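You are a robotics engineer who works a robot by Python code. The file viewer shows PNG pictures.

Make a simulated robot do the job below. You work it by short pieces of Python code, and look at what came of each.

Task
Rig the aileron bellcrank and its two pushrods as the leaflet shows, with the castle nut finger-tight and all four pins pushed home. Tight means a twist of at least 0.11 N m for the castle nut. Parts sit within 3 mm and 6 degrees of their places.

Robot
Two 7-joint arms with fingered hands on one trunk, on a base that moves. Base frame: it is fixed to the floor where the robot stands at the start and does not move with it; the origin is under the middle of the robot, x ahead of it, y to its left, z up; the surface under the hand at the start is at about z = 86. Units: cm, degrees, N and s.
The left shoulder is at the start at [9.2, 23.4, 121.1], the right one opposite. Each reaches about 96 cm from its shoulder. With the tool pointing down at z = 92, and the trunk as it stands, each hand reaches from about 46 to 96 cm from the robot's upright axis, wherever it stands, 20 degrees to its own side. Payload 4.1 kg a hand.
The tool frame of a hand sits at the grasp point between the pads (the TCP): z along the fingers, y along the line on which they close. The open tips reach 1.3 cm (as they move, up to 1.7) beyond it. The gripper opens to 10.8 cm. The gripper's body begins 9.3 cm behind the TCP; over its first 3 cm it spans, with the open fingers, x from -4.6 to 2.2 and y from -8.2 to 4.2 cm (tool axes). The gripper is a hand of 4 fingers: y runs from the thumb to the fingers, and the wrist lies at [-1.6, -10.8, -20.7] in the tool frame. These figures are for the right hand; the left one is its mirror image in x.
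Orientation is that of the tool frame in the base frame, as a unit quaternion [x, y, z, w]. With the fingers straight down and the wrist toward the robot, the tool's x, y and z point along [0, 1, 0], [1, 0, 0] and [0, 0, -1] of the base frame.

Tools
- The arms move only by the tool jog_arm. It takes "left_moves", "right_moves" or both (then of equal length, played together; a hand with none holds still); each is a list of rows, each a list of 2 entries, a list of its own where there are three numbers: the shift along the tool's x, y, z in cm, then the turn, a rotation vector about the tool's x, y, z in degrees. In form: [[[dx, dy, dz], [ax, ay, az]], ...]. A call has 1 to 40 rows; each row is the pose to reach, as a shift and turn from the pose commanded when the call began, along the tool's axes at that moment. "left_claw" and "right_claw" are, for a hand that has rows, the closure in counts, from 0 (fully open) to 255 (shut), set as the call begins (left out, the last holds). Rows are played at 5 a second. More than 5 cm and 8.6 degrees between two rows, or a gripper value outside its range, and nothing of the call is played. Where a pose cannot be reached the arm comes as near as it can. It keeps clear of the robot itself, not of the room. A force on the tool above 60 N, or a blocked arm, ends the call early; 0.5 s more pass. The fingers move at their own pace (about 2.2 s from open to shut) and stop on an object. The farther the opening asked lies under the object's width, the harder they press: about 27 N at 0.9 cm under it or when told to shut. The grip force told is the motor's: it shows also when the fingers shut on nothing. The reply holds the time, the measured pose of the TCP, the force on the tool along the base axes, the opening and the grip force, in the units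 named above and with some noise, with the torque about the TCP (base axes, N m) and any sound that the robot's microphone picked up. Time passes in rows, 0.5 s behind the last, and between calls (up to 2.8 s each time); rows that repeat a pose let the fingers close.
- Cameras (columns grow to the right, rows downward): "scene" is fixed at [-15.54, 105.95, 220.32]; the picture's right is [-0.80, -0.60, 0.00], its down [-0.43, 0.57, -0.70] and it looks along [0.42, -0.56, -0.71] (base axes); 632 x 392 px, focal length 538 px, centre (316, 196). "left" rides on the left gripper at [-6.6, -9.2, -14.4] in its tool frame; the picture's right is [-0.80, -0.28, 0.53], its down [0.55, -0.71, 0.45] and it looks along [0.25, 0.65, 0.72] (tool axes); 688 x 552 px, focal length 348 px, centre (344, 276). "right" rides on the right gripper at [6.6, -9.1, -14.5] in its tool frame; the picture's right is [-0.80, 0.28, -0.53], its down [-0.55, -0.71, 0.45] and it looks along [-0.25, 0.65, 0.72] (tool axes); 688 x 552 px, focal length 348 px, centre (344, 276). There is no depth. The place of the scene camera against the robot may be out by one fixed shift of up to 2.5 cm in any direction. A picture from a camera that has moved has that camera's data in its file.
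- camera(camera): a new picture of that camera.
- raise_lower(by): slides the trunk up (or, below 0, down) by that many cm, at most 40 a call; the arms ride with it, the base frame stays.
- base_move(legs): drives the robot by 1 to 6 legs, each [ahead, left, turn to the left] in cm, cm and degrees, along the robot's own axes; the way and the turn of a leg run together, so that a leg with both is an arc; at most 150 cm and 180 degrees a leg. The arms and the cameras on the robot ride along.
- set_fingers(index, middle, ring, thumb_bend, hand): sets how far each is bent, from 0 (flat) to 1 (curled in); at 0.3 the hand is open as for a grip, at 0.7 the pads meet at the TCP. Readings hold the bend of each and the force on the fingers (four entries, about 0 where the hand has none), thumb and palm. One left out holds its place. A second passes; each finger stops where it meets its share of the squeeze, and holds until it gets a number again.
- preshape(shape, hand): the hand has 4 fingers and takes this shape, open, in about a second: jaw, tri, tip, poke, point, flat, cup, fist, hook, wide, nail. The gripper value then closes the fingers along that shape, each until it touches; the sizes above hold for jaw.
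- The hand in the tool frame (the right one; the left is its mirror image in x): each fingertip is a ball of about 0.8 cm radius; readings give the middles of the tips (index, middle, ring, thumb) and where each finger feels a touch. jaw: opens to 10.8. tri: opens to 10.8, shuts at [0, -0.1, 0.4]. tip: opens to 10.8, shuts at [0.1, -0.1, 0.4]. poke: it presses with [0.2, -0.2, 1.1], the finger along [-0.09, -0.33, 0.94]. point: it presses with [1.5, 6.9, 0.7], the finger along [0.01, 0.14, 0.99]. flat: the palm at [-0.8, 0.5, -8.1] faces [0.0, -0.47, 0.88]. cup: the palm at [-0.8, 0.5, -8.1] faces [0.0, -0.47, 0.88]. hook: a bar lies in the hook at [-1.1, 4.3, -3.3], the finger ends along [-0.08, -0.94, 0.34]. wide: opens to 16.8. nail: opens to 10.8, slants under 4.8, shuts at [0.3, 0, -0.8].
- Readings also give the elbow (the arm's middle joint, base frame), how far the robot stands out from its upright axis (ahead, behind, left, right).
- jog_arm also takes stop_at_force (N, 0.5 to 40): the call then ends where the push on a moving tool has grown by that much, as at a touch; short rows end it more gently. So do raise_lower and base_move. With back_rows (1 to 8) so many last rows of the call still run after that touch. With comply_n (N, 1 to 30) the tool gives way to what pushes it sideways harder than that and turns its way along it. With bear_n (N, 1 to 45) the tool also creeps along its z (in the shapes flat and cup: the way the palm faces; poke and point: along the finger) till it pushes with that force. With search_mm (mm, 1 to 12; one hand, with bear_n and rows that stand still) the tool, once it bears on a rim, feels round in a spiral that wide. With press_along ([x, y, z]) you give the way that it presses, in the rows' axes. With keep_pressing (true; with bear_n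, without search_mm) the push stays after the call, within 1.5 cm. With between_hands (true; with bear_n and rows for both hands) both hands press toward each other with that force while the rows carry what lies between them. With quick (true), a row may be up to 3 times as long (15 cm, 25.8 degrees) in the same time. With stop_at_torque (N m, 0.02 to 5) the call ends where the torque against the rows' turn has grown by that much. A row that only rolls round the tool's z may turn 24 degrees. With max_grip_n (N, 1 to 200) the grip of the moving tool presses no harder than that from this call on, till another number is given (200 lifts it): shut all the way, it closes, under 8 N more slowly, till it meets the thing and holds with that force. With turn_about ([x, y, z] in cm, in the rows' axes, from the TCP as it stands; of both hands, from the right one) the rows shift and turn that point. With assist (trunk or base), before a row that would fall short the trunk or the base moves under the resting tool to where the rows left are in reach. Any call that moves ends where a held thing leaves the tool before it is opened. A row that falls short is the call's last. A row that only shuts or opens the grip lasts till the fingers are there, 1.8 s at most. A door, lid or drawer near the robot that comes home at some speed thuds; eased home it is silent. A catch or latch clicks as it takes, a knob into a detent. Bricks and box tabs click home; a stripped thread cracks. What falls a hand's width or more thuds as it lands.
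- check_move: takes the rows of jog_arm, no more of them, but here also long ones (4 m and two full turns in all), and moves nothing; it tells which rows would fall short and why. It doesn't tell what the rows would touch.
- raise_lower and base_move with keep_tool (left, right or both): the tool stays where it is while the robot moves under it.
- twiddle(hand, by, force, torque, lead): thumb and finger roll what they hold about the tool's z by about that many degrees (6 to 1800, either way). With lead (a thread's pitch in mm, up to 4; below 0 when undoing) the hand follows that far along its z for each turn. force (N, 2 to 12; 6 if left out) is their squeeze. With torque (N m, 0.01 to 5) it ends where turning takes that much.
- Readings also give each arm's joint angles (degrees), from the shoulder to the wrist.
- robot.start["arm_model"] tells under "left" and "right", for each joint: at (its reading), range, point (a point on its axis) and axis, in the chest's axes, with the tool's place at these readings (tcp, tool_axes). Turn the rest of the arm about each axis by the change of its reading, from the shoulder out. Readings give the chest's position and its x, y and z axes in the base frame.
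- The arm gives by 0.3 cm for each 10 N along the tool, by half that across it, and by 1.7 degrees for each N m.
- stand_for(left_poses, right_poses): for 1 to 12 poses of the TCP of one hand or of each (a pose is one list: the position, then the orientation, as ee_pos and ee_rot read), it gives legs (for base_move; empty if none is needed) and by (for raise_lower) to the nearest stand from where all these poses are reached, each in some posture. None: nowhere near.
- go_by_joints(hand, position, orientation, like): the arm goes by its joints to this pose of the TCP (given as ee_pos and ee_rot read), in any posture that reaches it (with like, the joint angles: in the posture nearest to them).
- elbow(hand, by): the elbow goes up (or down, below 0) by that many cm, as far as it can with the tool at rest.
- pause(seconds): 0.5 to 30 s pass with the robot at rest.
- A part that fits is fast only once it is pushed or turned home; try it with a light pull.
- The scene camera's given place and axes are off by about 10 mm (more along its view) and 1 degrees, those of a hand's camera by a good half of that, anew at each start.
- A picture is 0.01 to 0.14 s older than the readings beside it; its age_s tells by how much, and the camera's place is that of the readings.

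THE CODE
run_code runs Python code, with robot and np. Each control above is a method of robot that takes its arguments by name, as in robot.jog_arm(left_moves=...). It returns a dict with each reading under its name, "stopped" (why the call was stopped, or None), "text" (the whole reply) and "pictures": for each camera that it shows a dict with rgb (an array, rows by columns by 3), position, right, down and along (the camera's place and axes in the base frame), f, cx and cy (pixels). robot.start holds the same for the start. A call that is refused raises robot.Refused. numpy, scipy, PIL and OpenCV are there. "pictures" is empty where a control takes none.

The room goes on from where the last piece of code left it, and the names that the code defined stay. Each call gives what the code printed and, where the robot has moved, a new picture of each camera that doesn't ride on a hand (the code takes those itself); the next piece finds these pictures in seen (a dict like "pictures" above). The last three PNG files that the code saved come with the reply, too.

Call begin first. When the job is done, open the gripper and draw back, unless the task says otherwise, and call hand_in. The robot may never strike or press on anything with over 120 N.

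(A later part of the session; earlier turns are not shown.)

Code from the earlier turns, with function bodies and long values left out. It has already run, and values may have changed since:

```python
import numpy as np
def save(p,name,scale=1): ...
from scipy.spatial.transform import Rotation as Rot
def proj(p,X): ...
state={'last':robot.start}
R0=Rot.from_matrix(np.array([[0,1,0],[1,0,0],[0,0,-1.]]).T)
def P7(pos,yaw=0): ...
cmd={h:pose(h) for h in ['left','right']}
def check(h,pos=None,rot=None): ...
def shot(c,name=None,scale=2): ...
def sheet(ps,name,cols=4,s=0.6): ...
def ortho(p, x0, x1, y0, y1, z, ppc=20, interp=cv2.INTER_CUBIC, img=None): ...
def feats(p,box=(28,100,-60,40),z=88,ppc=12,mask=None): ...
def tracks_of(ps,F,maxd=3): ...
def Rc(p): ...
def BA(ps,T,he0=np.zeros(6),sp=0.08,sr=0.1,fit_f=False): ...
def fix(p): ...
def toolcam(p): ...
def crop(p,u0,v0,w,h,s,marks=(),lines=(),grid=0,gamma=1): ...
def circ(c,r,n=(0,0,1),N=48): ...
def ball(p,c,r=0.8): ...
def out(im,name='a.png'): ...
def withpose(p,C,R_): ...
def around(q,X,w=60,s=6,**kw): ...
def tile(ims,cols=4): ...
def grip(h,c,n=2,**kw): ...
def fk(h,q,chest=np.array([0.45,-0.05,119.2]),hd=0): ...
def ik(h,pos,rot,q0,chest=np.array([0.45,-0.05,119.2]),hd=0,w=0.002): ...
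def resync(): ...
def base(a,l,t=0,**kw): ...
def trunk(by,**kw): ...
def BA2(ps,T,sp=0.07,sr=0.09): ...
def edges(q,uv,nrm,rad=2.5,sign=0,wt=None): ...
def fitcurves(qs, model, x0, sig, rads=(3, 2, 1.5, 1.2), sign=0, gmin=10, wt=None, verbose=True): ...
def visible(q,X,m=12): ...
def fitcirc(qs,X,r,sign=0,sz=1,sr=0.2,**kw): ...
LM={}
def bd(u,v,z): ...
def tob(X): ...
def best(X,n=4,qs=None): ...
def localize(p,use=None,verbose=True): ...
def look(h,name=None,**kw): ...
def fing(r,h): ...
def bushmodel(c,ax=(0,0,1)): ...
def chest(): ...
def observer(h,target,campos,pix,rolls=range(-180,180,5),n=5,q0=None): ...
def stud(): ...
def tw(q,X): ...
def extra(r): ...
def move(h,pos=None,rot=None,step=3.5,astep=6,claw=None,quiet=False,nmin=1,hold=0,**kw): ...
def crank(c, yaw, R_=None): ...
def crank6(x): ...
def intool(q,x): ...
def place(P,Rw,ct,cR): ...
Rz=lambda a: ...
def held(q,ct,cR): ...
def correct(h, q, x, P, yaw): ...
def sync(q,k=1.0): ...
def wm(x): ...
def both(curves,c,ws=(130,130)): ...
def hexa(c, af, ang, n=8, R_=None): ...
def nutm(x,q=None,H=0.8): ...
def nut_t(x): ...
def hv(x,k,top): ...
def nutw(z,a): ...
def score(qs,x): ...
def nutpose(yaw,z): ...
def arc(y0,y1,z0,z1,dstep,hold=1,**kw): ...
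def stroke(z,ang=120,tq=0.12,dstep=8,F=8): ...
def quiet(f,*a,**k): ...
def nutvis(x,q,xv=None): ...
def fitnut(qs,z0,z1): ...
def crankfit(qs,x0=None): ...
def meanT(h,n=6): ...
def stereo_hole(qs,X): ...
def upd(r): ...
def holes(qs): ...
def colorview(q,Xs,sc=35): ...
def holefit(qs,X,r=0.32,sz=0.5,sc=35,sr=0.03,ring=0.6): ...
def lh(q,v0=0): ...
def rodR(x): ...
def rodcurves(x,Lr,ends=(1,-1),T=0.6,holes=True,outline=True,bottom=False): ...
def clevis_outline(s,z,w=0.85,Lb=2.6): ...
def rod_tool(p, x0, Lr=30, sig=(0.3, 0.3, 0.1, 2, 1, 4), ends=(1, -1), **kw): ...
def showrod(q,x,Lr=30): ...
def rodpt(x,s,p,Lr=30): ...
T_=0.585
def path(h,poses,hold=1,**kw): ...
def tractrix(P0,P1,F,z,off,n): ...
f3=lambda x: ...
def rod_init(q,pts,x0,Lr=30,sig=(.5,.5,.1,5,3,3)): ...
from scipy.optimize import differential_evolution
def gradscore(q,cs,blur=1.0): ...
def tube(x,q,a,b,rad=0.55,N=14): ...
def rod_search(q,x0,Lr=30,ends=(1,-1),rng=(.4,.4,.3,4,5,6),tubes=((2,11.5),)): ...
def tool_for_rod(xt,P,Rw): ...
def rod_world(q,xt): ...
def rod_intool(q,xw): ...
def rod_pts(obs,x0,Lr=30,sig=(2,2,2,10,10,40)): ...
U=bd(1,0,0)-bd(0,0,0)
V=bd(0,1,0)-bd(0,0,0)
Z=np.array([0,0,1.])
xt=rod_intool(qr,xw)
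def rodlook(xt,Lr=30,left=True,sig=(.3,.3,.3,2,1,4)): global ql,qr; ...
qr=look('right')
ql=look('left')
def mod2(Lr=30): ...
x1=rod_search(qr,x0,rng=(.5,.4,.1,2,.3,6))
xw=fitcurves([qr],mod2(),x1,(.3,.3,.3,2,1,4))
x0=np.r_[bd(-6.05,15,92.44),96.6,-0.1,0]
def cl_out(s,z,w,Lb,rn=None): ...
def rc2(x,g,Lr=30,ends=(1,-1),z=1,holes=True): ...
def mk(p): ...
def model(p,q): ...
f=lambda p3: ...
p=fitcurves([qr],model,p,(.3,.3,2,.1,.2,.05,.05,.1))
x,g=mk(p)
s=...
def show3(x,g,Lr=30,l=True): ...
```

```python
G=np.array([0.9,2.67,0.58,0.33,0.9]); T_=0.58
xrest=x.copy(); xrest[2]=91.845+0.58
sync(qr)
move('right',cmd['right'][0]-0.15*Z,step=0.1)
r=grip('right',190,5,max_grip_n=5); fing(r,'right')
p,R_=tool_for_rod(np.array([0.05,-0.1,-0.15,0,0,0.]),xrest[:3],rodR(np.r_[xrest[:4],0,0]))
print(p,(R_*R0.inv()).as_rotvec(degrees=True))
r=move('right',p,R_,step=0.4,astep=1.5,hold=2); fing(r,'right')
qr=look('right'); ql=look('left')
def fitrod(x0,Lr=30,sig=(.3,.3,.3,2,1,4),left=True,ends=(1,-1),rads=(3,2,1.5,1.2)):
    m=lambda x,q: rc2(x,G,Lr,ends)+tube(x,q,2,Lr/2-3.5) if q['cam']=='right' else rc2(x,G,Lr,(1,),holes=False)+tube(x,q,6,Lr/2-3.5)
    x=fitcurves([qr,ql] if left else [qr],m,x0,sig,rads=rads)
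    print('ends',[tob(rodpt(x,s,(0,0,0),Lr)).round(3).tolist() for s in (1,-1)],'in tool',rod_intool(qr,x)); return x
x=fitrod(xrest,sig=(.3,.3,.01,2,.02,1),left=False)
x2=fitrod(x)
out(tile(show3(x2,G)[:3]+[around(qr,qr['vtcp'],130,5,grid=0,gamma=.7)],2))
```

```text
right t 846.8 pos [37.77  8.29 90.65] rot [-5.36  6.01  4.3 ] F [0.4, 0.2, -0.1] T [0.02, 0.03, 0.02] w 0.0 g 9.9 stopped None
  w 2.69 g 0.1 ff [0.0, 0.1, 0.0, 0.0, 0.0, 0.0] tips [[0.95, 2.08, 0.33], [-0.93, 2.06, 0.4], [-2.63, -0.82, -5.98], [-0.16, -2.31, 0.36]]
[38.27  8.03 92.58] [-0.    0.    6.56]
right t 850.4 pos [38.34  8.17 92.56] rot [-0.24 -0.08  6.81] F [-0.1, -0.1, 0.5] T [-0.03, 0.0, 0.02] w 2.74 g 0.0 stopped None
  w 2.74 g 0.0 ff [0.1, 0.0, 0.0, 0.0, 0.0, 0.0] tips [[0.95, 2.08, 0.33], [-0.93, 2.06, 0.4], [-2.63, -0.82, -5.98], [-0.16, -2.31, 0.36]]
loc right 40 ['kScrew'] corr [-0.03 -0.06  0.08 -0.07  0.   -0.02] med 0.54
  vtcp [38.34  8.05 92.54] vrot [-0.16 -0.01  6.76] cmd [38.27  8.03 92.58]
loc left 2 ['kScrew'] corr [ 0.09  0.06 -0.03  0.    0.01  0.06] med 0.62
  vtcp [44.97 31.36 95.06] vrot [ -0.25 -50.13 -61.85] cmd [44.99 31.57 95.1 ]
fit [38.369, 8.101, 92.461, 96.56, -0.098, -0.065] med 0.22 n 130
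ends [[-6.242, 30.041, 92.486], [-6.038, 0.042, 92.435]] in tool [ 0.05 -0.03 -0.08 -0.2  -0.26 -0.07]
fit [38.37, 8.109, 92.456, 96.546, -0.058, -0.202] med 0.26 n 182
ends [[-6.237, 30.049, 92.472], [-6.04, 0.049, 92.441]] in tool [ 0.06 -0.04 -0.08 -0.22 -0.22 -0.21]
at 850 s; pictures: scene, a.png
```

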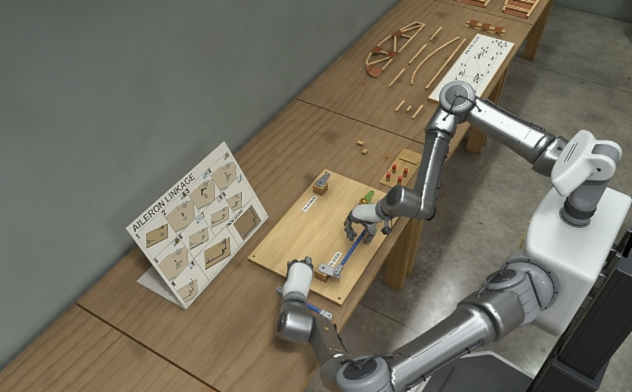

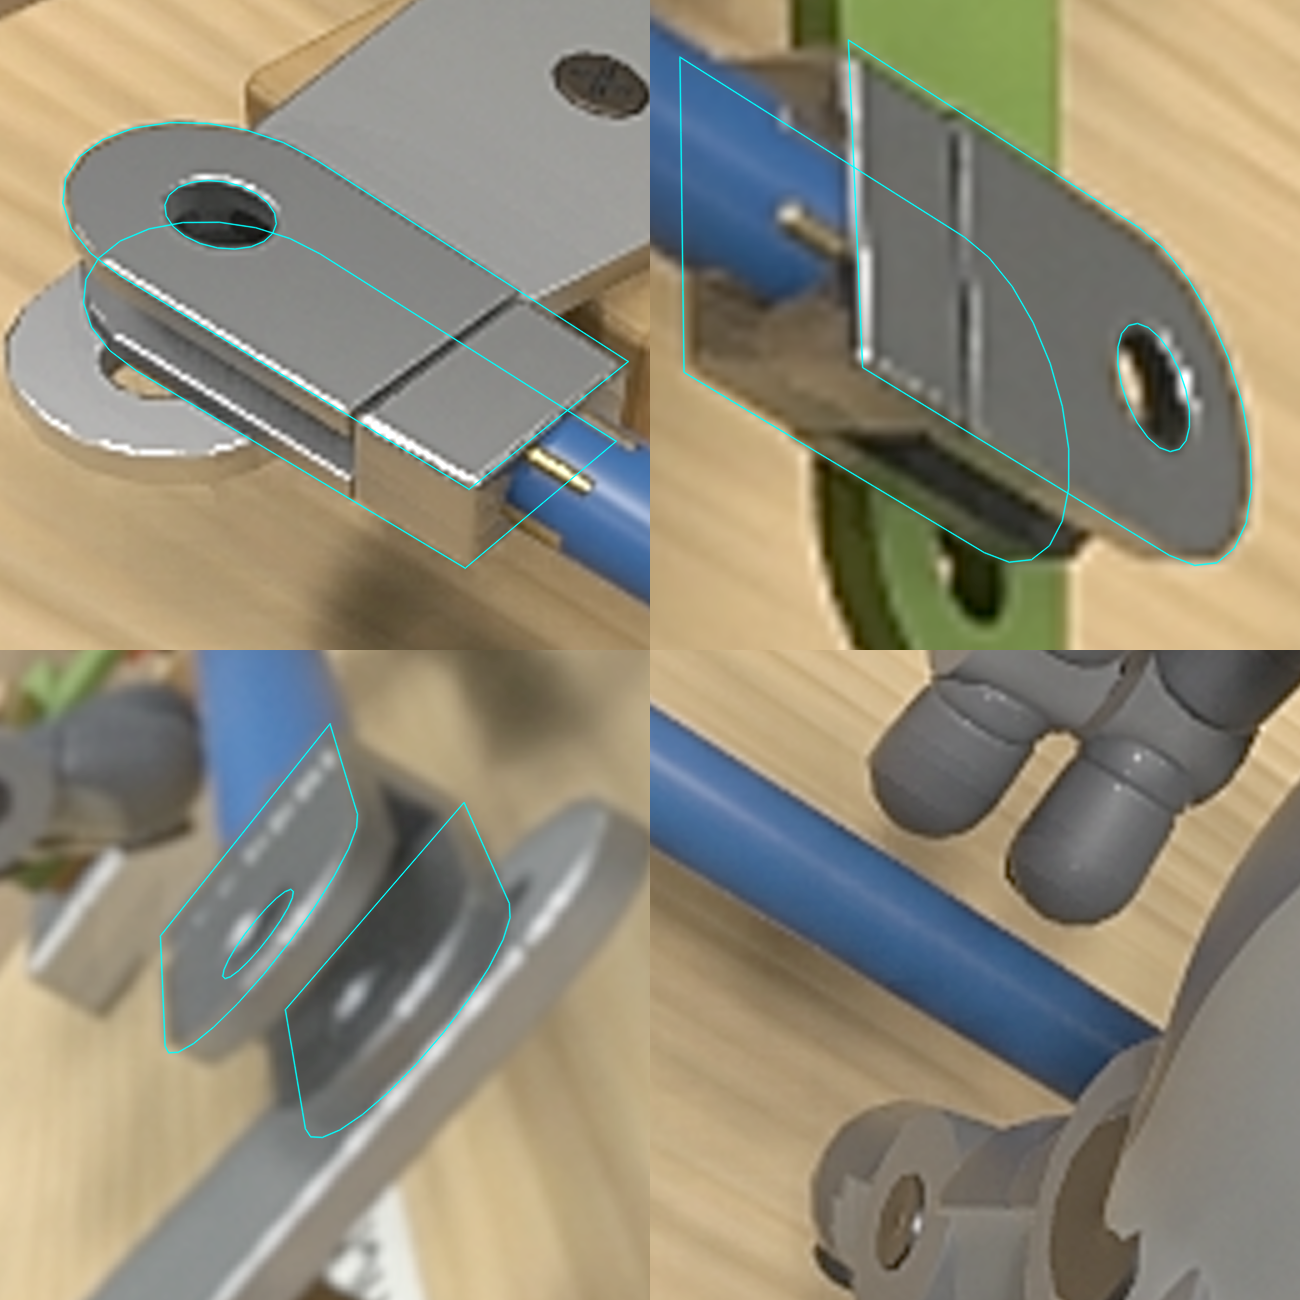

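```python
G[2]=T_=0.6
xrest=x2.copy(); xrest[2]=92.445
move('right',cmd['right'][0]+0.08*Z-0.04*U,step=0.1)
r=grip('right',255,8,max_grip_n=5); fing(r,'right'); print(r.get('right_touch'))
qr=look('right'); ql=look('left'); x=fitrod(xrest); xt0=rod_intool(qr,x)
out(tile(show3(x,G)[:3]+[around(qr,qr['vtcp'],130,5,grid=0,gamma=.7)],2))
```

```text
right t 850.9 pos [38.2   7.94 92.63] rot [-0.24 -0.08  6.81] F [-0.3, 0.6, 1.4] T [0.01, 0.03, -0.01] w 2.74 g 0.1 stopped None
  w 0.54 g 4.8 ff [3.2, 2.1, 0.0, 0.0, 5.3, 0.0] tips [[1.03, 1.08, 0.54], [-0.87, 1.17, 0.4], [-2.71, -0.5, -6.83], [-0.01, -1.27, 0.37]]
[[0.99, 0.55, 0.43], [-0.93, 0.56, 0.37], None, [0.03, -0.57, 0.26]]
loc right 42 ['kScrew'] corr [ 0.16 -0.09 -0.08  0.01 -0.03 -0.02] med 0.44
  vtcp [38.29  8.04 92.65] vrot [-0.18  0.    6.73] cmd [38.23  8.02 92.66]
loc left 1 ['kScrew'] corr [ 0.09  0.06 -0.02  0.02 -0.01  0.06] med 0.02
  vtcp [44.97 31.37 95.06] vrot [ -0.22 -50.13 -61.86] cmd [44.99 31.57 95.1 ]
fit [38.248, 8.107, 92.437, 96.492, -0.12, -1.853] med 0.26 n 182
ends [[-6.344, 30.06, 92.468], [-6.175, 0.061, 92.406]] in tool [ 0.07  0.03 -0.22 -0.24 -0.3  -1.86]
at 853 s; pictures: scene, a.png
```

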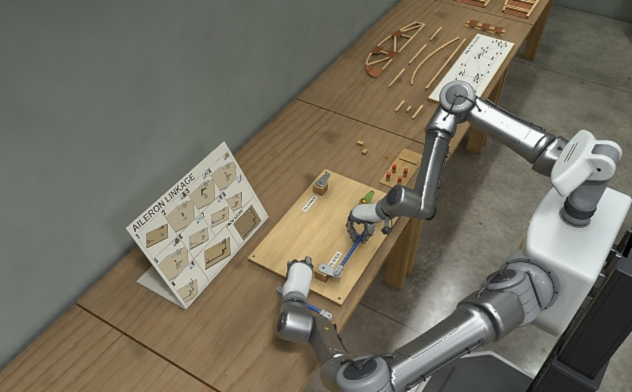

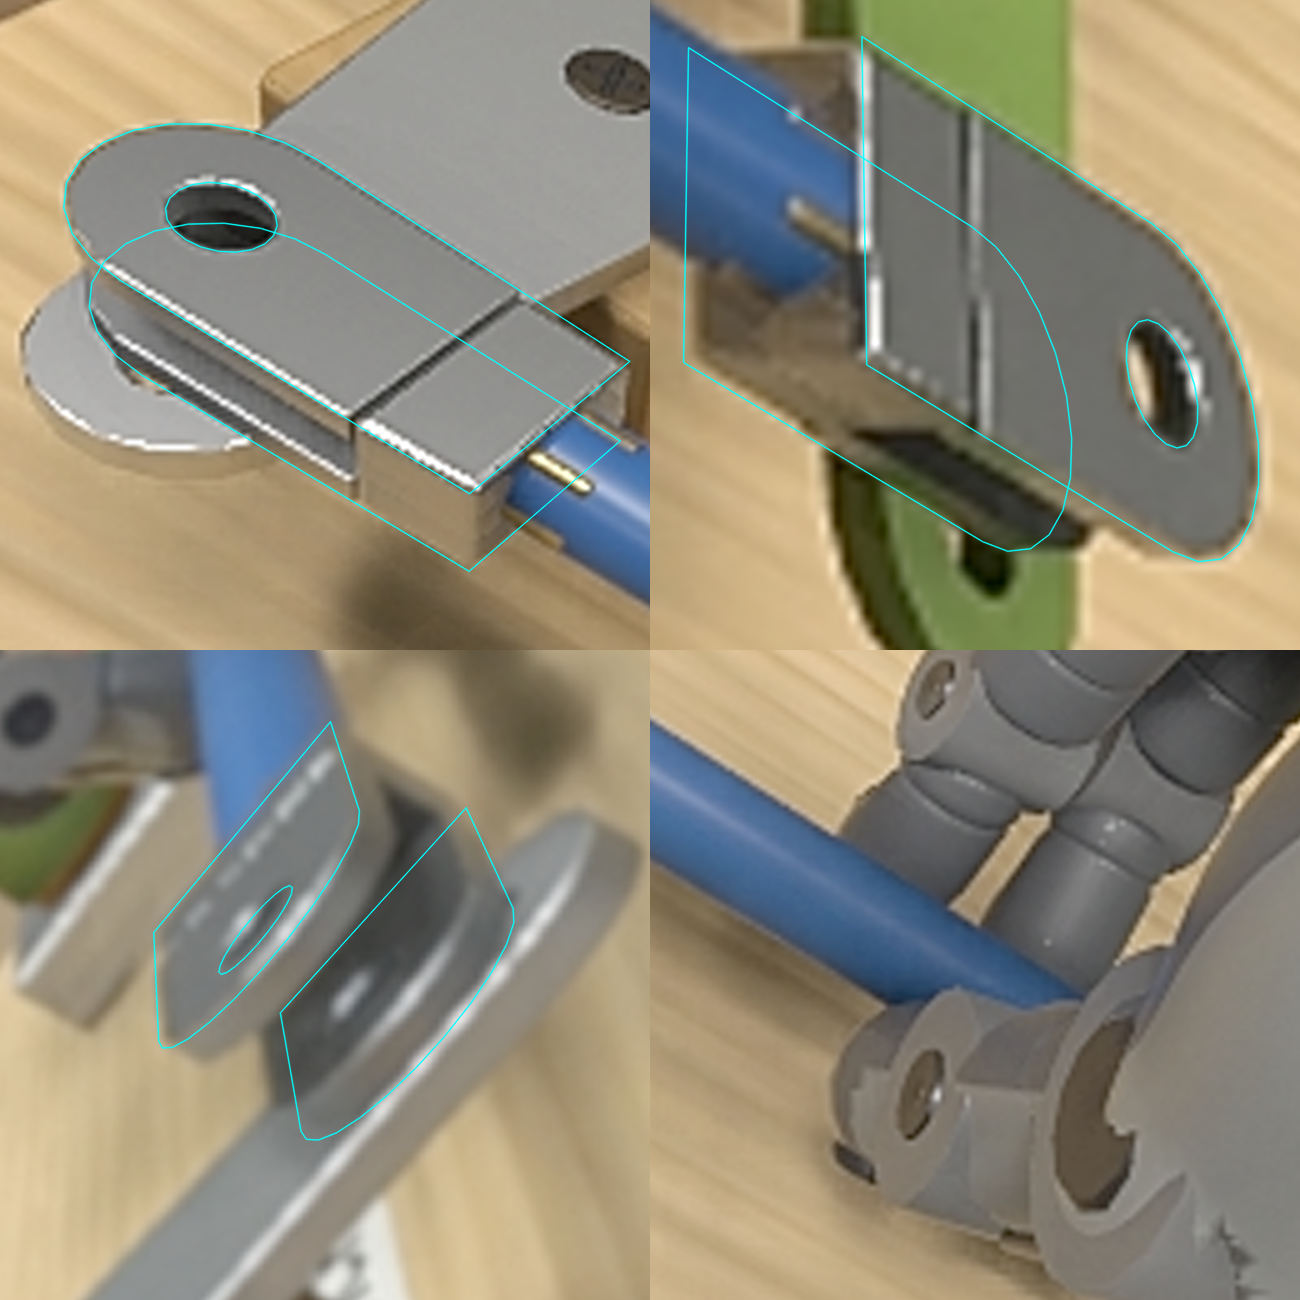

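```python
p0=cmd['right'][0].copy(); R_=Rz(-0.3)*cmd['right'][1]
ps=[(p0+0.15*Z,cmd['right'][1]),(p0+0.35*Z,R_)]+[(p0+0.35*Z-U*a,R_) for a in (0.6,1.3,2.0,2.6,3.0,3.0)]+[(p0-U*3.0-0.05*V+Z*a,R_) for a in (0,-0.4,-0.8)]
r=path('right',ps,hold=1); fing(r,'right')
qr=look('right'); ql=look('left'); x=fitrod(rod_world(qr,xt0)); xt=rod_intool(qr,x)
out(tile(show3(x,G),2))
```

```text
right t 856.2 pos [35.34  7.68 91.8 ] rot [-0.24  0.08  6.16] F [0.7, -0.5, -0.2] T [-0.01, 0.02, 0.01] w 0.47 g 5.3 stopped None
  w 0.47 g 5.3 ff [2.7, 2.3, 0.0, 0.0, 4.8, 0.0] tips [[1.03, 1.08, 0.54], [-1.01, 1.09, 0.53], [-2.71, -0.5, -6.83], [0.03, -1.3, 0.42]]
loc right 48 ['kScrew'] corr [ 0.07 -0.08 -0.05  0.05  0.09 -0.01] med 0.48
  vtcp [35.33  7.71 91.76] vrot [-0.24  0.1   6.25] cmd [35.25  7.65 91.86]
loc left 1 ['kScrew'] corr [ 0.09  0.06 -0.03  0.02 -0.01  0.06] med 0.02
  vtcp [44.97 31.37 95.06] vrot [ -0.22 -50.13 -61.86] cmd [44.99 31.57 95.1 ]
fit [35.273, 7.741, 91.51, 96.197, 0.152, 0.736] med 0.29 n 184
ends [[-9.263, 30.016, 91.471], [-9.249, 0.016, 91.55]] in tool [ 0.04  0.05 -0.25 -0.05 -0.08  0.62]
at 856 s; pictures: scene, a.png
```

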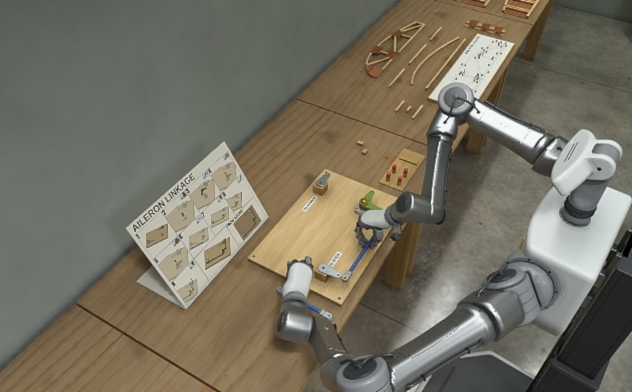

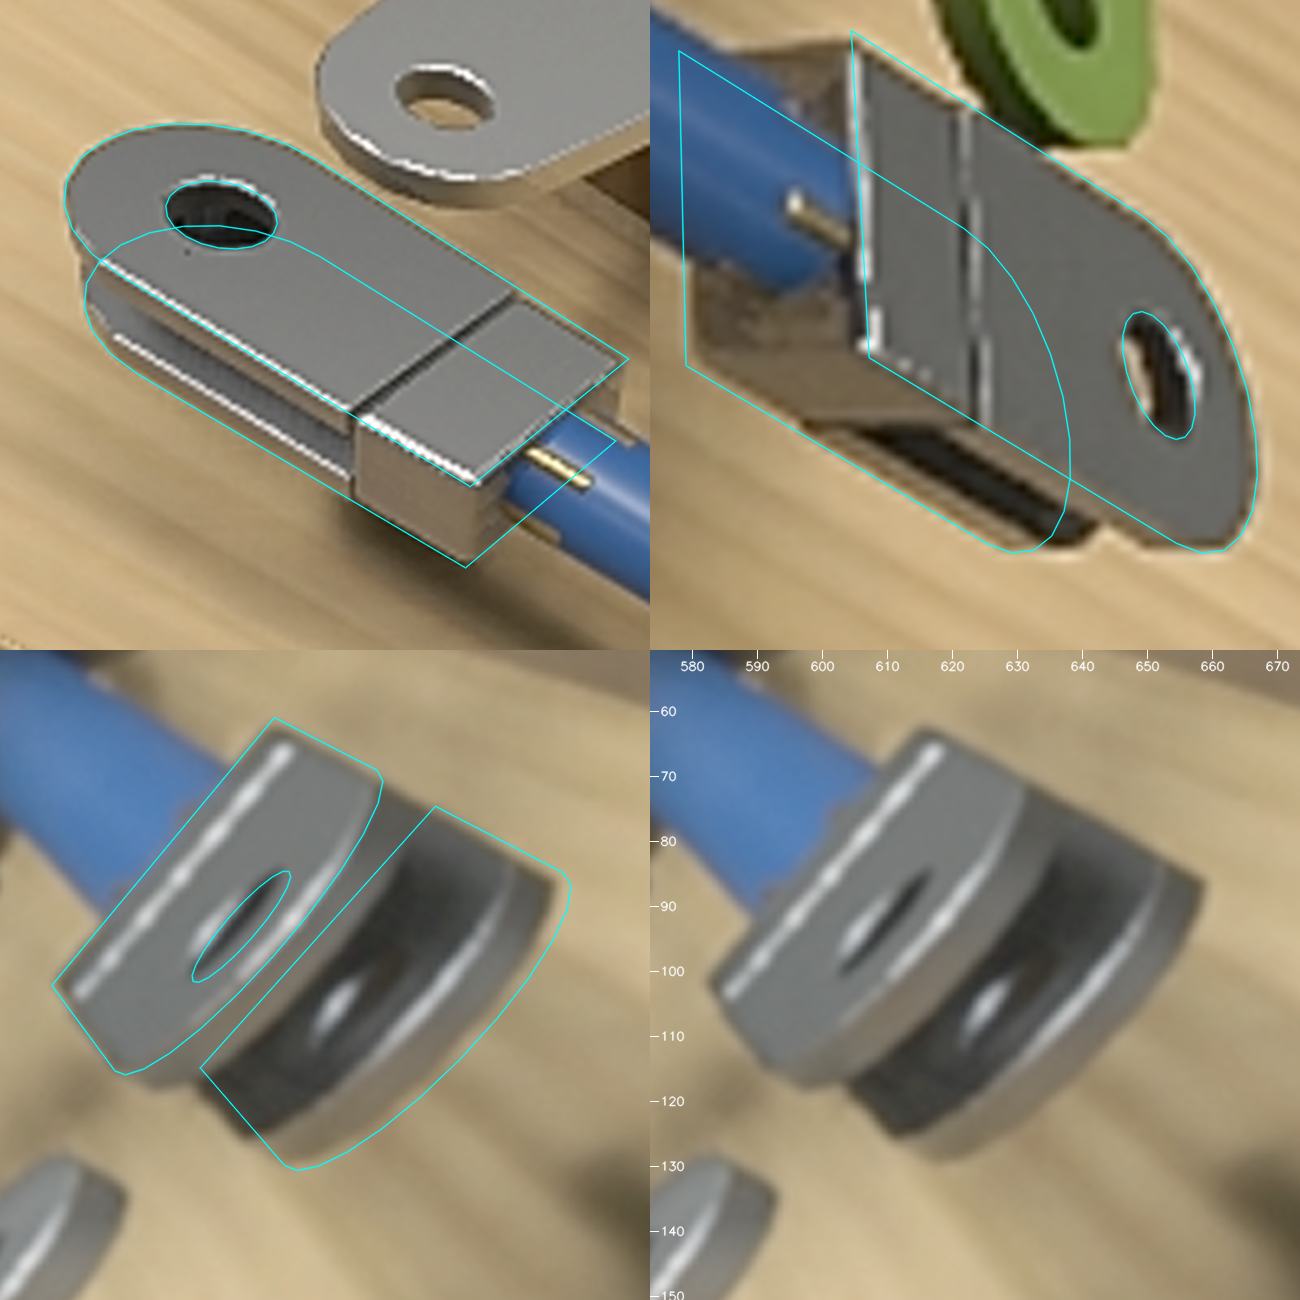

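```python
def adjust(x,E1,E2,Lr=30,roll=None,k=1.0,**kw):
    # move the right hand so that the rod's holes go to E1 (s=+1) and E2 (s=-1)
    a=rodpt(x,1,(0,0,0),Lr)-rodpt(x,-1,(0,0,0),Lr); b=E1-E2
    w=np.cross(a/np.linalg.norm(a),b/np.linalg.norm(b))
    if roll is not None: w=w+a/np.linalg.norm(a)*np.radians(roll-x[5])
    dR=Rot.from_rotvec(w*k); d=(E1+E2)/2-x[:3]; p,R_=cmd['right']
    off=qr['vtcp']-x[:3]
    print('adjust',d,np.degrees(w))
    return move('right',p+d+dR.apply(off)-off,dR*R_,**kw)
adjust(x,bd(-9.1,30,91.67),bd(-9.1,0,91.62),hold=1)
qr=look('right'); ql=look('left'); x=fitrod(rod_world(qr,xt)); xt=rod_intool(qr,x)
ch=lh(qr,0.1)
out(tile(show3(x,G),2))
```

```text
adjust [0.16 0.   0.13] [ 0.25  0.03 -0.03]
right t 857.1 pos [35.55  7.79 91.87] rot [0.41 0.08 6.32] F [-0.2, 0.0, 0.0] T [0.02, 0.01, 0.02] w 0.61 g 5.1 stopped None
loc right 44 ['kScrew'] corr [ 0.   -0.    0.06  0.01  0.03 -0.  ] med 0.39
  vtcp [35.5   7.75 91.94] vrot [0.44 0.03 6.26] cmd [35.41  7.65 91.99]
loc left 1 ['kScrew'] corr [ 0.09  0.06 -0.03  0.02 -0.    0.06] med 0.02
  vtcp [44.97 31.37 95.06] vrot [ -0.23 -50.14 -61.86] cmd [44.99 31.57 95.1 ]
fit [35.441, 7.796, 91.73, 95.868, -0.496, 3.582] med 0.32 n 181
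ends [[-9.005, 30.052, 91.86], [-9.162, 0.053, 91.6]] in tool [ 0.05  0.05 -0.21 -0.39 -0.06  3.57]
long hole [-7.04  0.13 91.82]
at 857 s; pictures: scene, a.png
```

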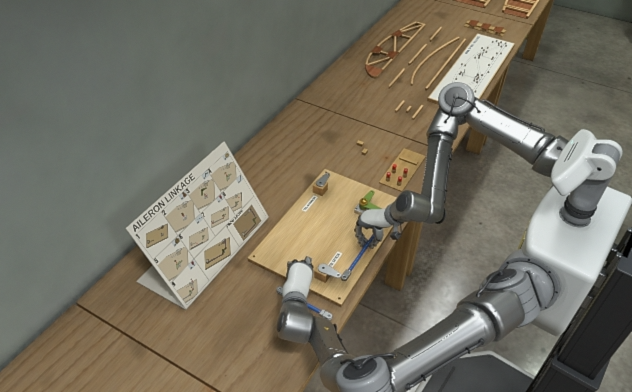

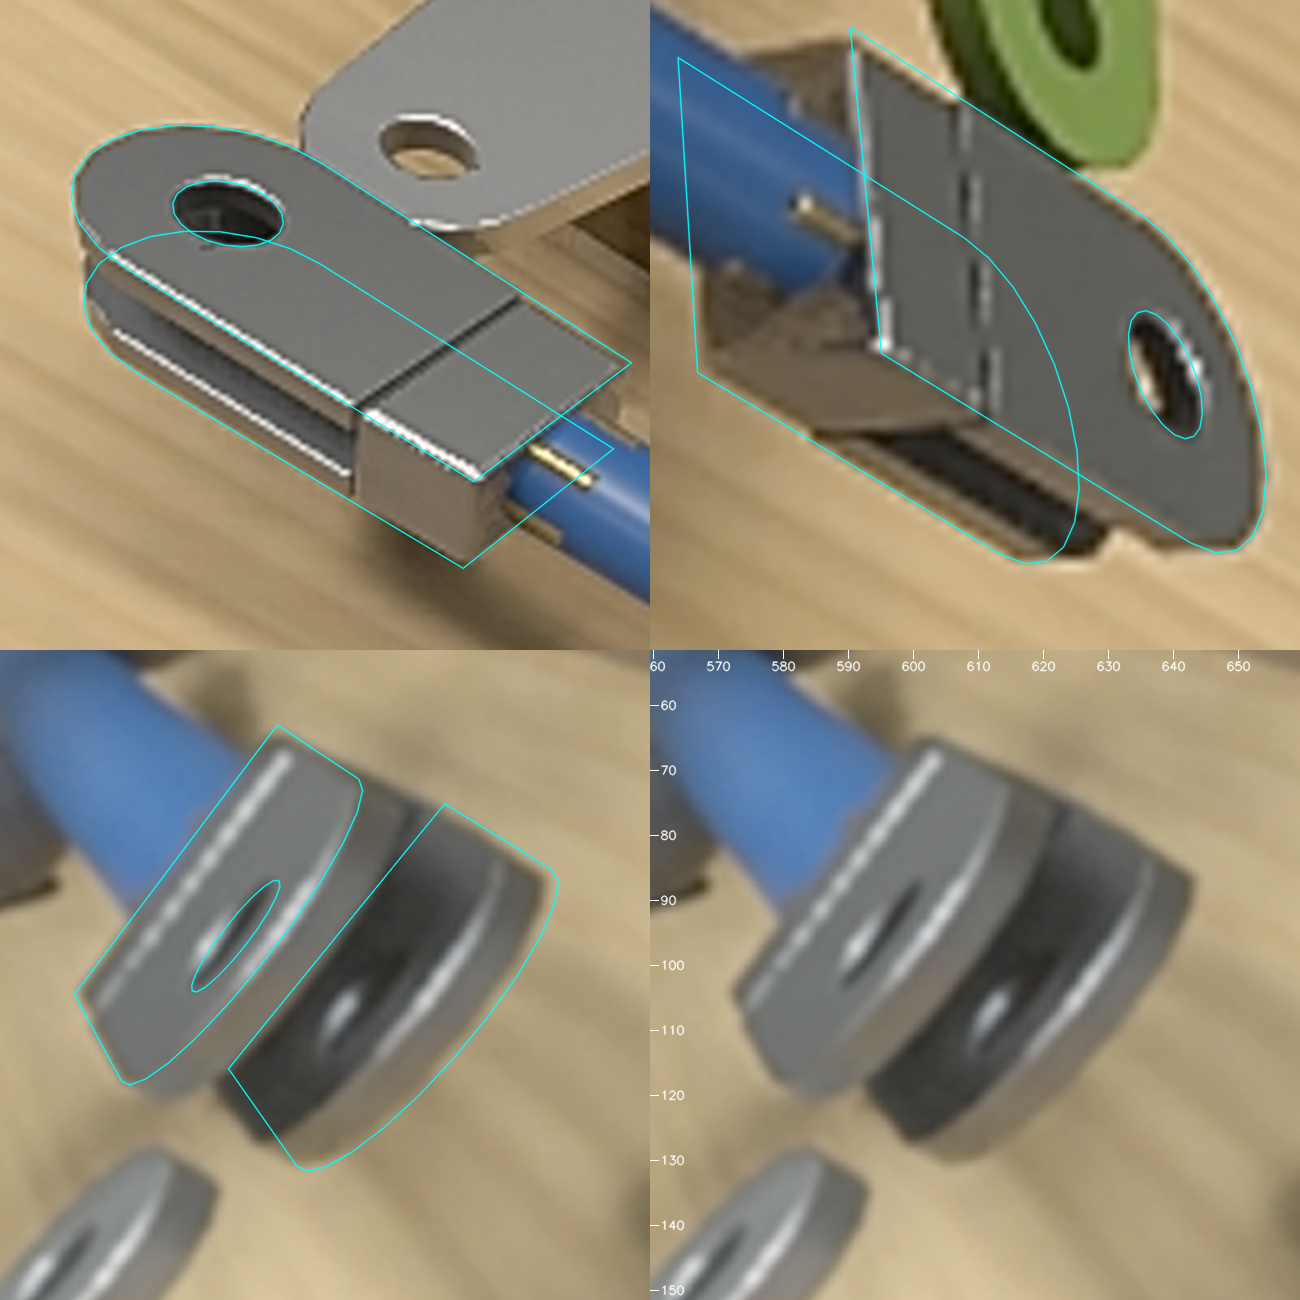

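```python
adjust(x,bd(-9.05,30,91.76),bd(-9.05,0.03,91.64),roll=1,hold=1)
fing(state['last'],'right')
qr=look('right'); ql=look('left'); x=fitrod(rod_world(qr,xt)); xt=rod_intool(qr,x)
out(tile(show3(x,G),2))
```

```text
adjust [ 0.04 -0.03 -0.03] [-0.   -2.6   0.28]
right t 858.7 pos [35.63  7.66 91.95] rot [ 0.16 -2.43  6.32] F [-0.5, 0.3, -0.2] T [0.03, 0.03, -0.02] w 0.47 g 5.0 stopped None
  w 0.47 g 5.0 ff [2.6, 2.3, 0.1, 0.1, 4.8, 0.0] tips [[1.03, 1.08, 0.54], [-1.01, 1.09, 0.53], [-2.71, -0.5, -6.83], [-0.04, -1.28, 0.39]]
loc right 44 ['kScrew'] corr [ 0.02 -0.07  0.03 -0.04 -0.06  0.05] med 0.33
  vtcp [35.63  7.6  91.91] vrot [ 0.18 -2.49  6.24] cmd [35.43  7.62 91.96]
loc left 1 ['kScrew'] corr [ 0.09  0.06 -0.02  0.02 -0.01  0.06] med 0.02
  vtcp [44.98 31.36 95.04] vrot [ -0.21 -50.11 -61.86] cmd [44.99 31.57 95.1 ]
fit [35.583, 7.647, 91.66, 95.971, -0.043, -1.667] med 0.28 n 180
ends [[-8.906, 29.889, 91.671], [-9.011, -0.11, 91.649]] in tool [ 0.05  0.06 -0.25 -0.27  0.02  0.82]
at 859 s; pictures: scene, a.png
```

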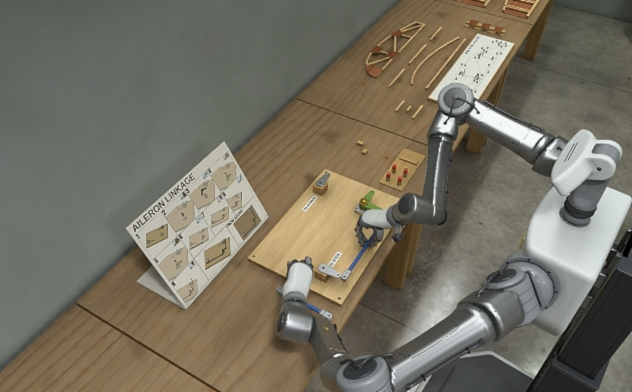

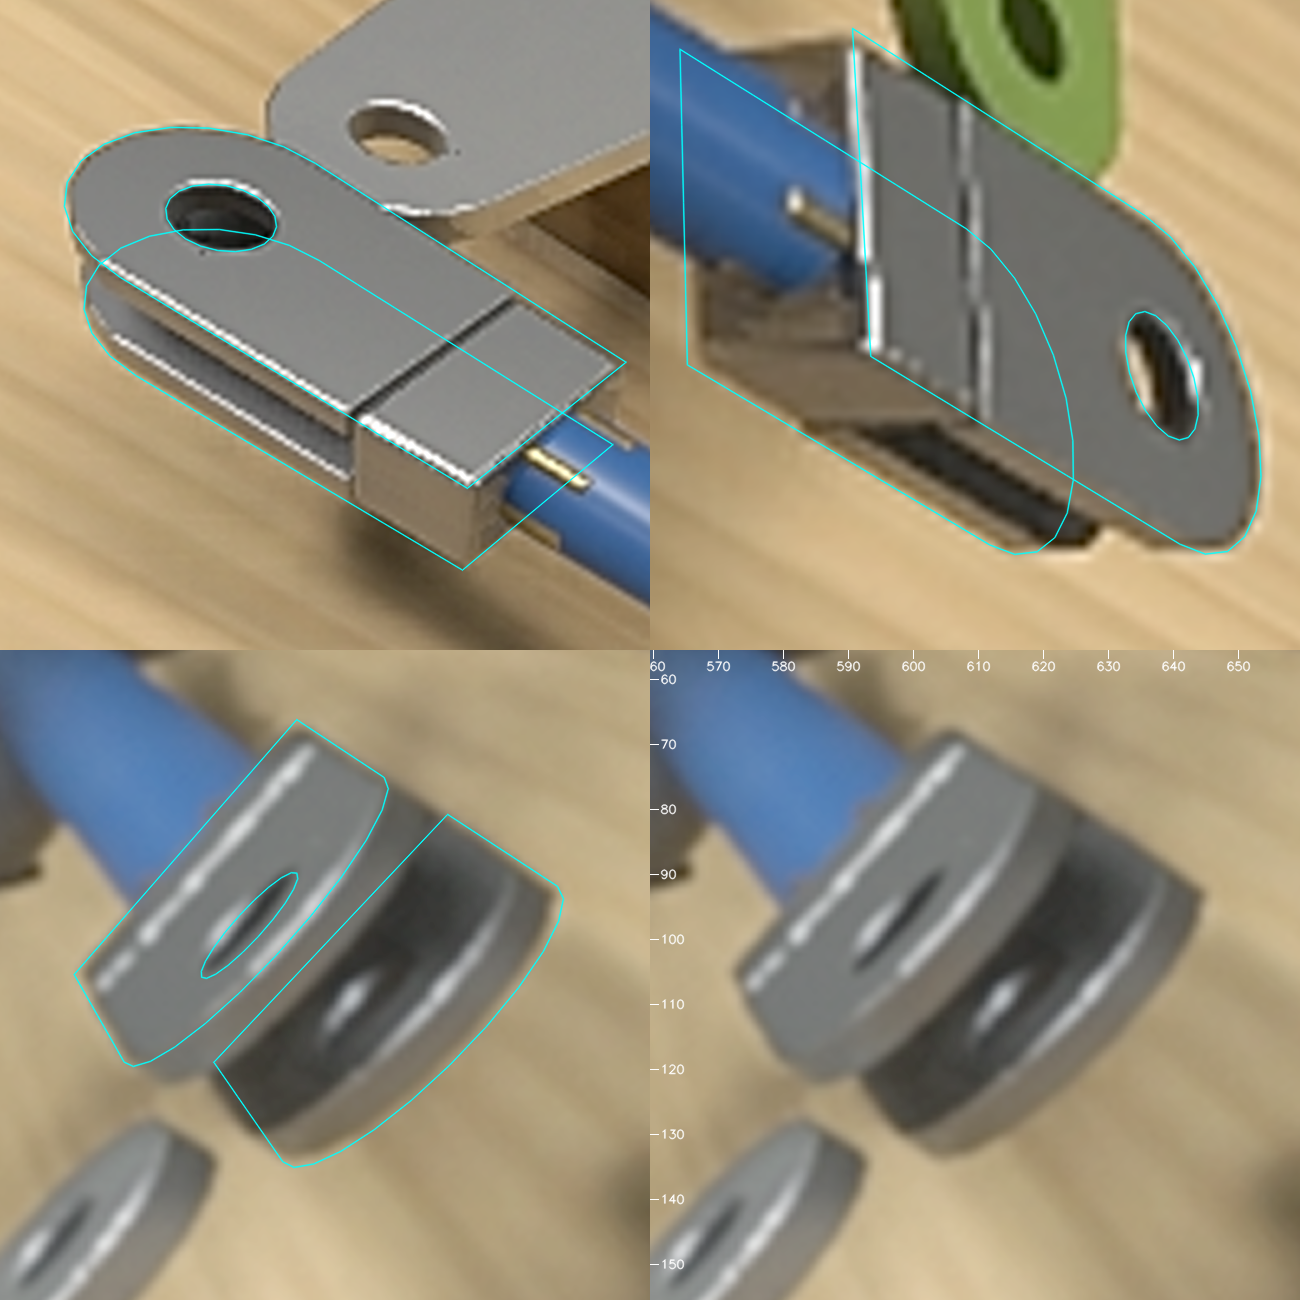

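```python
move('right',cmd['right'][0]+0.5*U+0.05*V,step=0.15,hold=1)
fing(state['last'],'right')
qr=look('right'); ql=look('left'); x=fitrod(rod_world(qr,xt)); xt=rod_intool(qr,x)
out(tile(show3(x,G),2))
```

```text
right t 860.2 pos [36.    7.73 91.79] rot [ 0.24 -2.35  6.32] F [-0.4, 0.1, -0.8] T [-0.01, 0.0, 0.01] w 0.51 g 4.9 stopped None
  w 0.51 g 4.9 ff [2.4, 2.2, 0.0, 0.0, 4.7, 0.1] tips [[1.03, 1.08, 0.54], [-1.01, 1.09, 0.53], [-2.71, -0.5, -6.83], [-0.01, -1.35, 0.33]]
loc right 46 ['kScrew'] corr [-0.04 -0.04 -0.   -0.05 -0.04  0.01] med 0.39
  vtcp [36.05  7.73 91.88] vrot [ 0.22 -2.41  6.24] cmd [35.93  7.72 91.96]
loc left 1 ['kScrew'] corr [ 0.09  0.06 -0.03  0.02 -0.01  0.06] med 0.02
  vtcp [44.97 31.36 95.06] vrot [ -0.22 -50.13 -61.86] cmd [44.99 31.57 95.1 ]
fit [35.982, 7.773, 91.645, 95.999, -0.109, -0.747] med 0.27 n 180
ends [[-8.503, 29.972, 91.673], [-8.593, -0.028, 91.616]] in tool [ 0.05  0.07 -0.23 -0.25 -0.01  1.67]
at 860 s; pictures: scene, a.png
```

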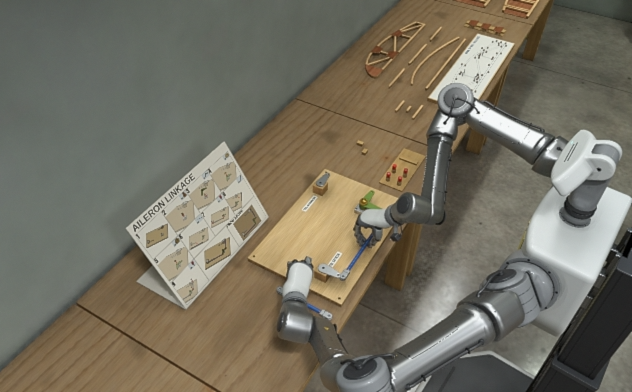

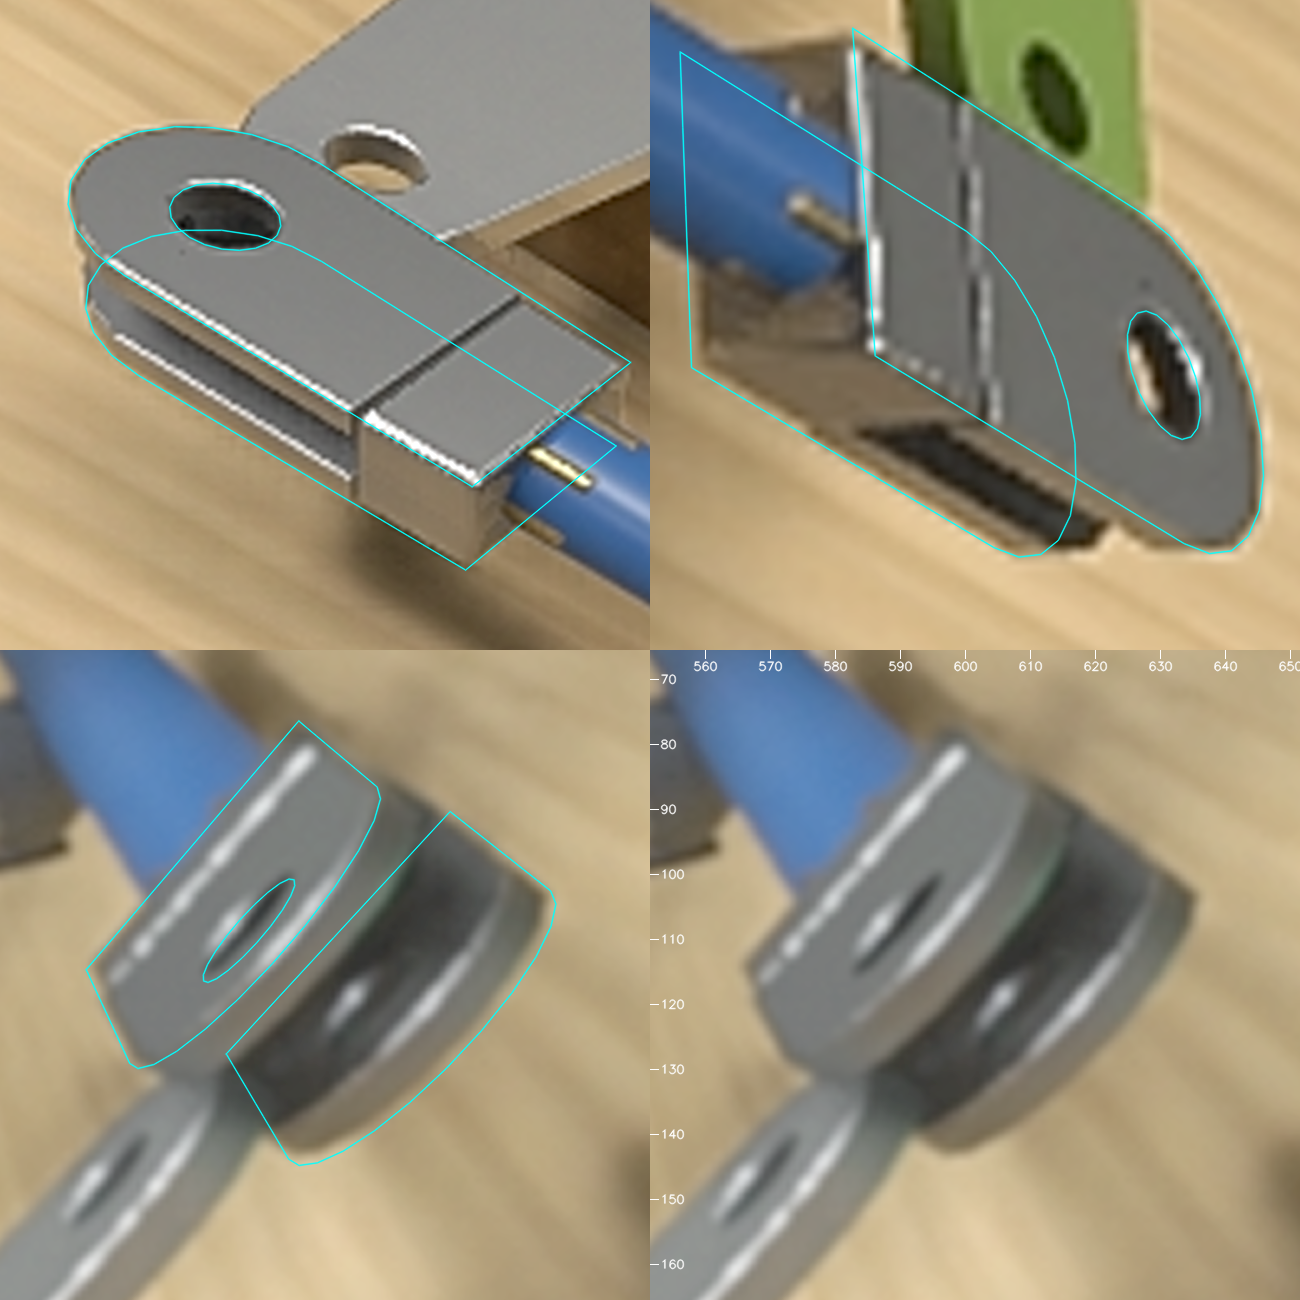

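```python
print({k:tob(v[:3]).round(3).tolist()+[round(v[3],3)] for k,v in LM.items()})
move('right',cmd['right'][0]+1.4*U,step=0.2,hold=1)
fing(state['last'],'right')
qr=look('right'); ql=look('left'); x=fitrod(rod_world(qr,xt)); xt=rod_intool(qr,x)
out(tile(show3(x,G),2))
```

```text
{'s1': [1.601, 1.6, 89.68, np.float64(0.272)], 's2': [-1.601, -1.6, 89.699, np.float64(0.276)], 'stud': [-0.0, -0.005, 93.482, np.float64(0.511)], 'bFR': [20.003, -10.496, 87.877, np.float64(0.381)], 'aScrew': [16.998, -1.0, 91.888, np.float64(0.38)], 'aHole': [16.979, -5.991, 91.866, np.float64(0.314)], 'bNR': [-9.992, -10.489, 87.925, np.float64(0.405)], 'kScrew': [-1.995, 29.992, 91.899, np.float64(0.386)], 'kHole': [-6.999, 29.998, 91.864, np.float64(0.337)], 'bNL': [-9.988, 34.493, 87.911, np.float64(0.397)], 'bFL': [20.131, 34.492, 87.774, np.float64(0.322)], 'cHub': [17.504, -29.007, 88.077, np.float64(0.821)], 'cLong': [10.491, -29.0, 87.879, np.float64(0.323)], 'cShort': [17.49, -35.002, 87.882, np.float64(0.308)], 'pin1': [-0.304, -19.509, 90.197, np.float64(0.259)], 'pin2': [-0.303, -24.521, 90.139, np.float64(0.257)], 'pin3': [-4.711, -24.512, 90.137, np.float64(0.257)], 'pin4': [-4.702, -19.49, 90.135, np.float64(0.255)], 'washer': [-2.476, -33.027, 87.729, np.float64(1.461)], 'bushTop': [41.173, 8.424, 88.6, np.float64(0.528)]}
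right t 862.3 pos [37.5   7.74 91.98] rot [ 0.24 -2.35  6.32] F [0.9, -0.1, -1.2] T [-0.02, -0.01, -0.03] w 0.62 g 5.0 stopped None
  w 0.62 g 5.0 ff [2.4, 2.5, 0.0, 0.0, 5.0, 0.0] tips [[0.92, 1.07, 0.51], [-0.97, 1.07, 0.38], [-2.71, -0.5, -6.83], [-0.01, -1.35, 0.33]]
loc right 36 ['kScrew'] corr [0.01 0.05 0.08 0.07 0.06 0.01] med 0.33
  vtcp [37.45  7.8  91.95] vrot [ 0.28 -2.39  6.29] cmd [37.32  7.87 91.96]
loc left 1 ['kScrew'] corr [ 0.08  0.06 -0.02  0.02 -0.01  0.06] med 0.02
  vtcp [44.97 31.36 95.06] vrot [ -0.22 -50.13 -61.86] cmd [44.99 31.57 95.1 ]
fit [37.374, 7.859, 91.727, 95.927, 0.018, -1.289] med 0.28 n 179
ends [[-7.091, 29.908, 91.722], [-7.218, -0.092, 91.731]] in tool [ 0.06  0.08 -0.22 -0.36  0.19  1.11]
at 862 s; pictures: scene, a.png
```

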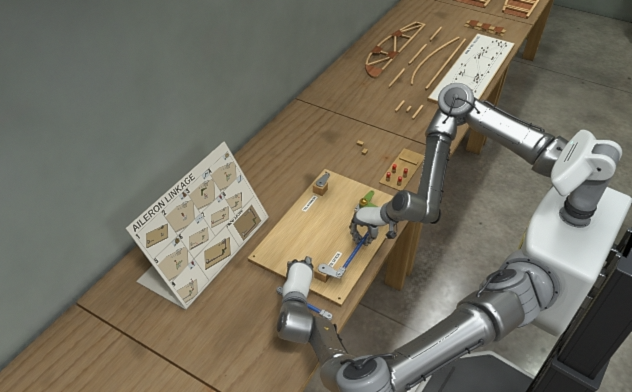

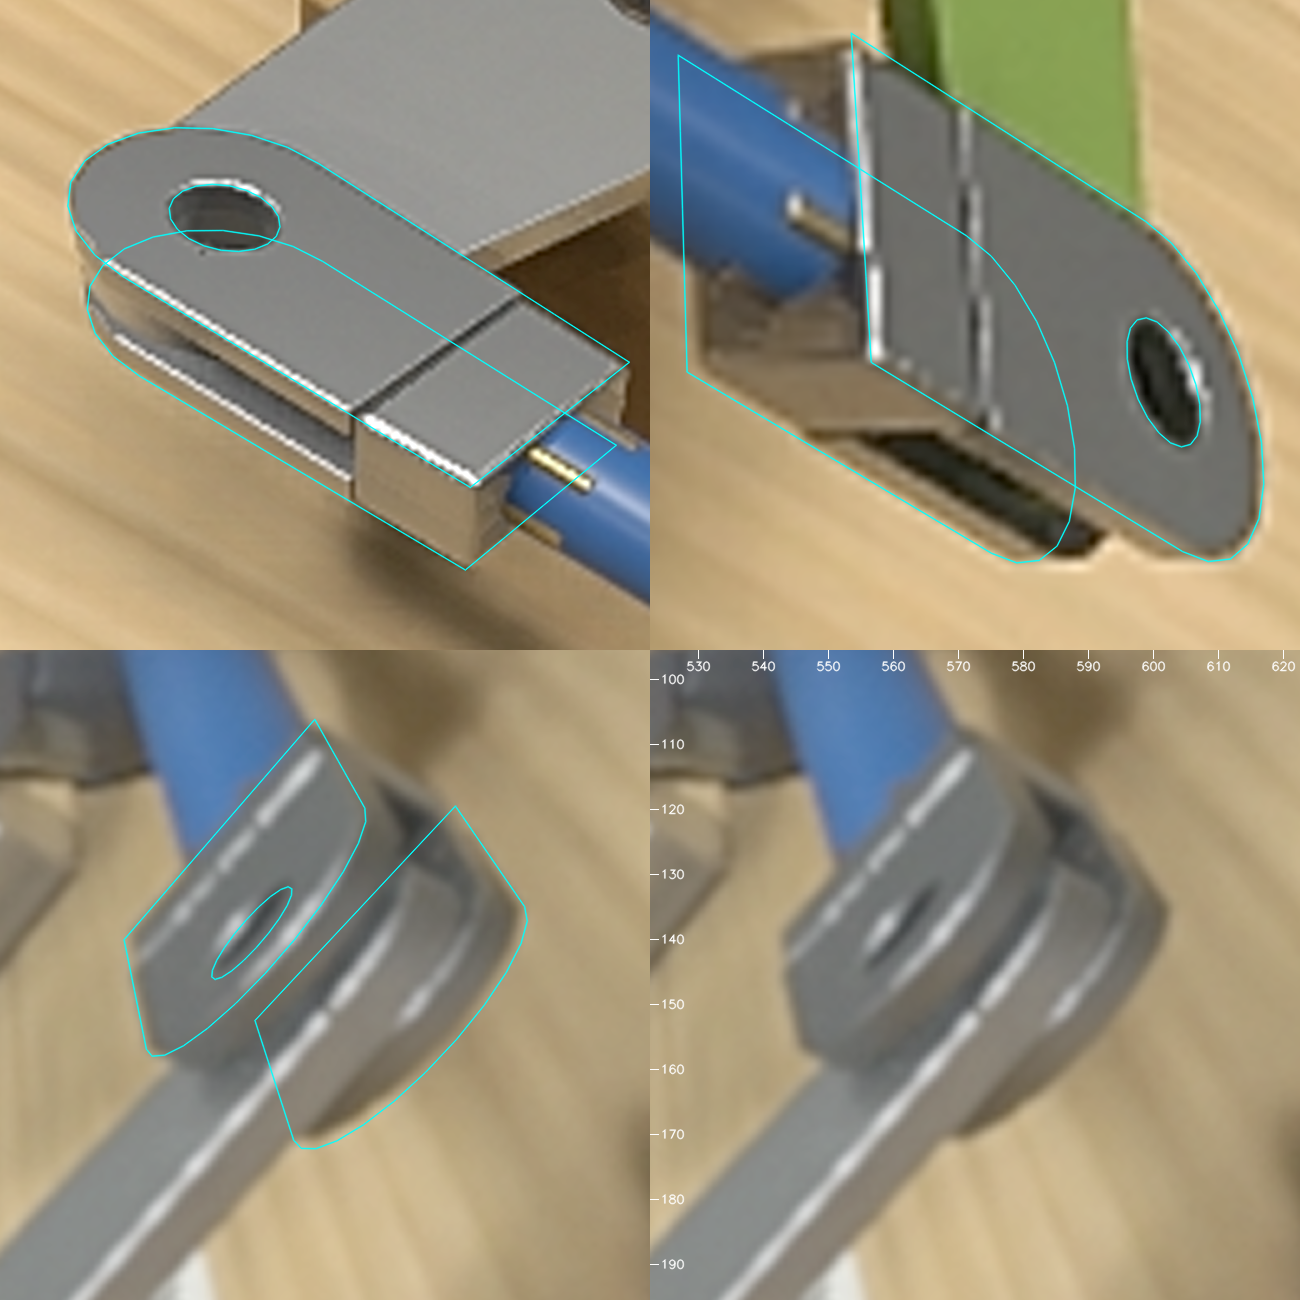

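```python
move('right',cmd['right'][0]-0.1*Z+0.13*U+0.1*V,Rz(0.15)*cmd['right'][1],step=0.1,hold=1)
qr=look('right'); ql=look('left'); x=fitrod(rod_world(qr,xt)); xt=rod_intool(qr,x)
```

```text
right t 863.4 pos [37.61  7.94 91.78] rot [ 0.24 -2.35  6.81] F [0.1, -0.3, -1.5] T [0.01, 0.01, -0.03] w 0.61 g 5.5 stopped None
loc right 38 ['kScrew'] corr [ 0.09  0.05  0.    0.03 -0.01  0.01] med 0.49
  vtcp [37.63  7.98 91.79] vrot [ 0.23 -2.3   6.8 ] cmd [37.44  7.99 91.86]
loc left 1 ['kScrew'] corr [ 0.09  0.06 -0.03  0.02 -0.01  0.06] med 0.02
  vtcp [44.98 31.36 95.06] vrot [ -0.23 -50.13 -61.86] cmd [44.99 31.57 95.1 ]
fit [37.547, 8.026, 91.564, 96.411, 0.017, -1.221] med 0.26 n 180
ends [[-7.028, 30.055, 91.559], [-6.902, 0.055, 91.568]] in tool [ 0.06  0.09 -0.22 -0.39  0.12  1.09]
at 863 s; pictures: scene
```

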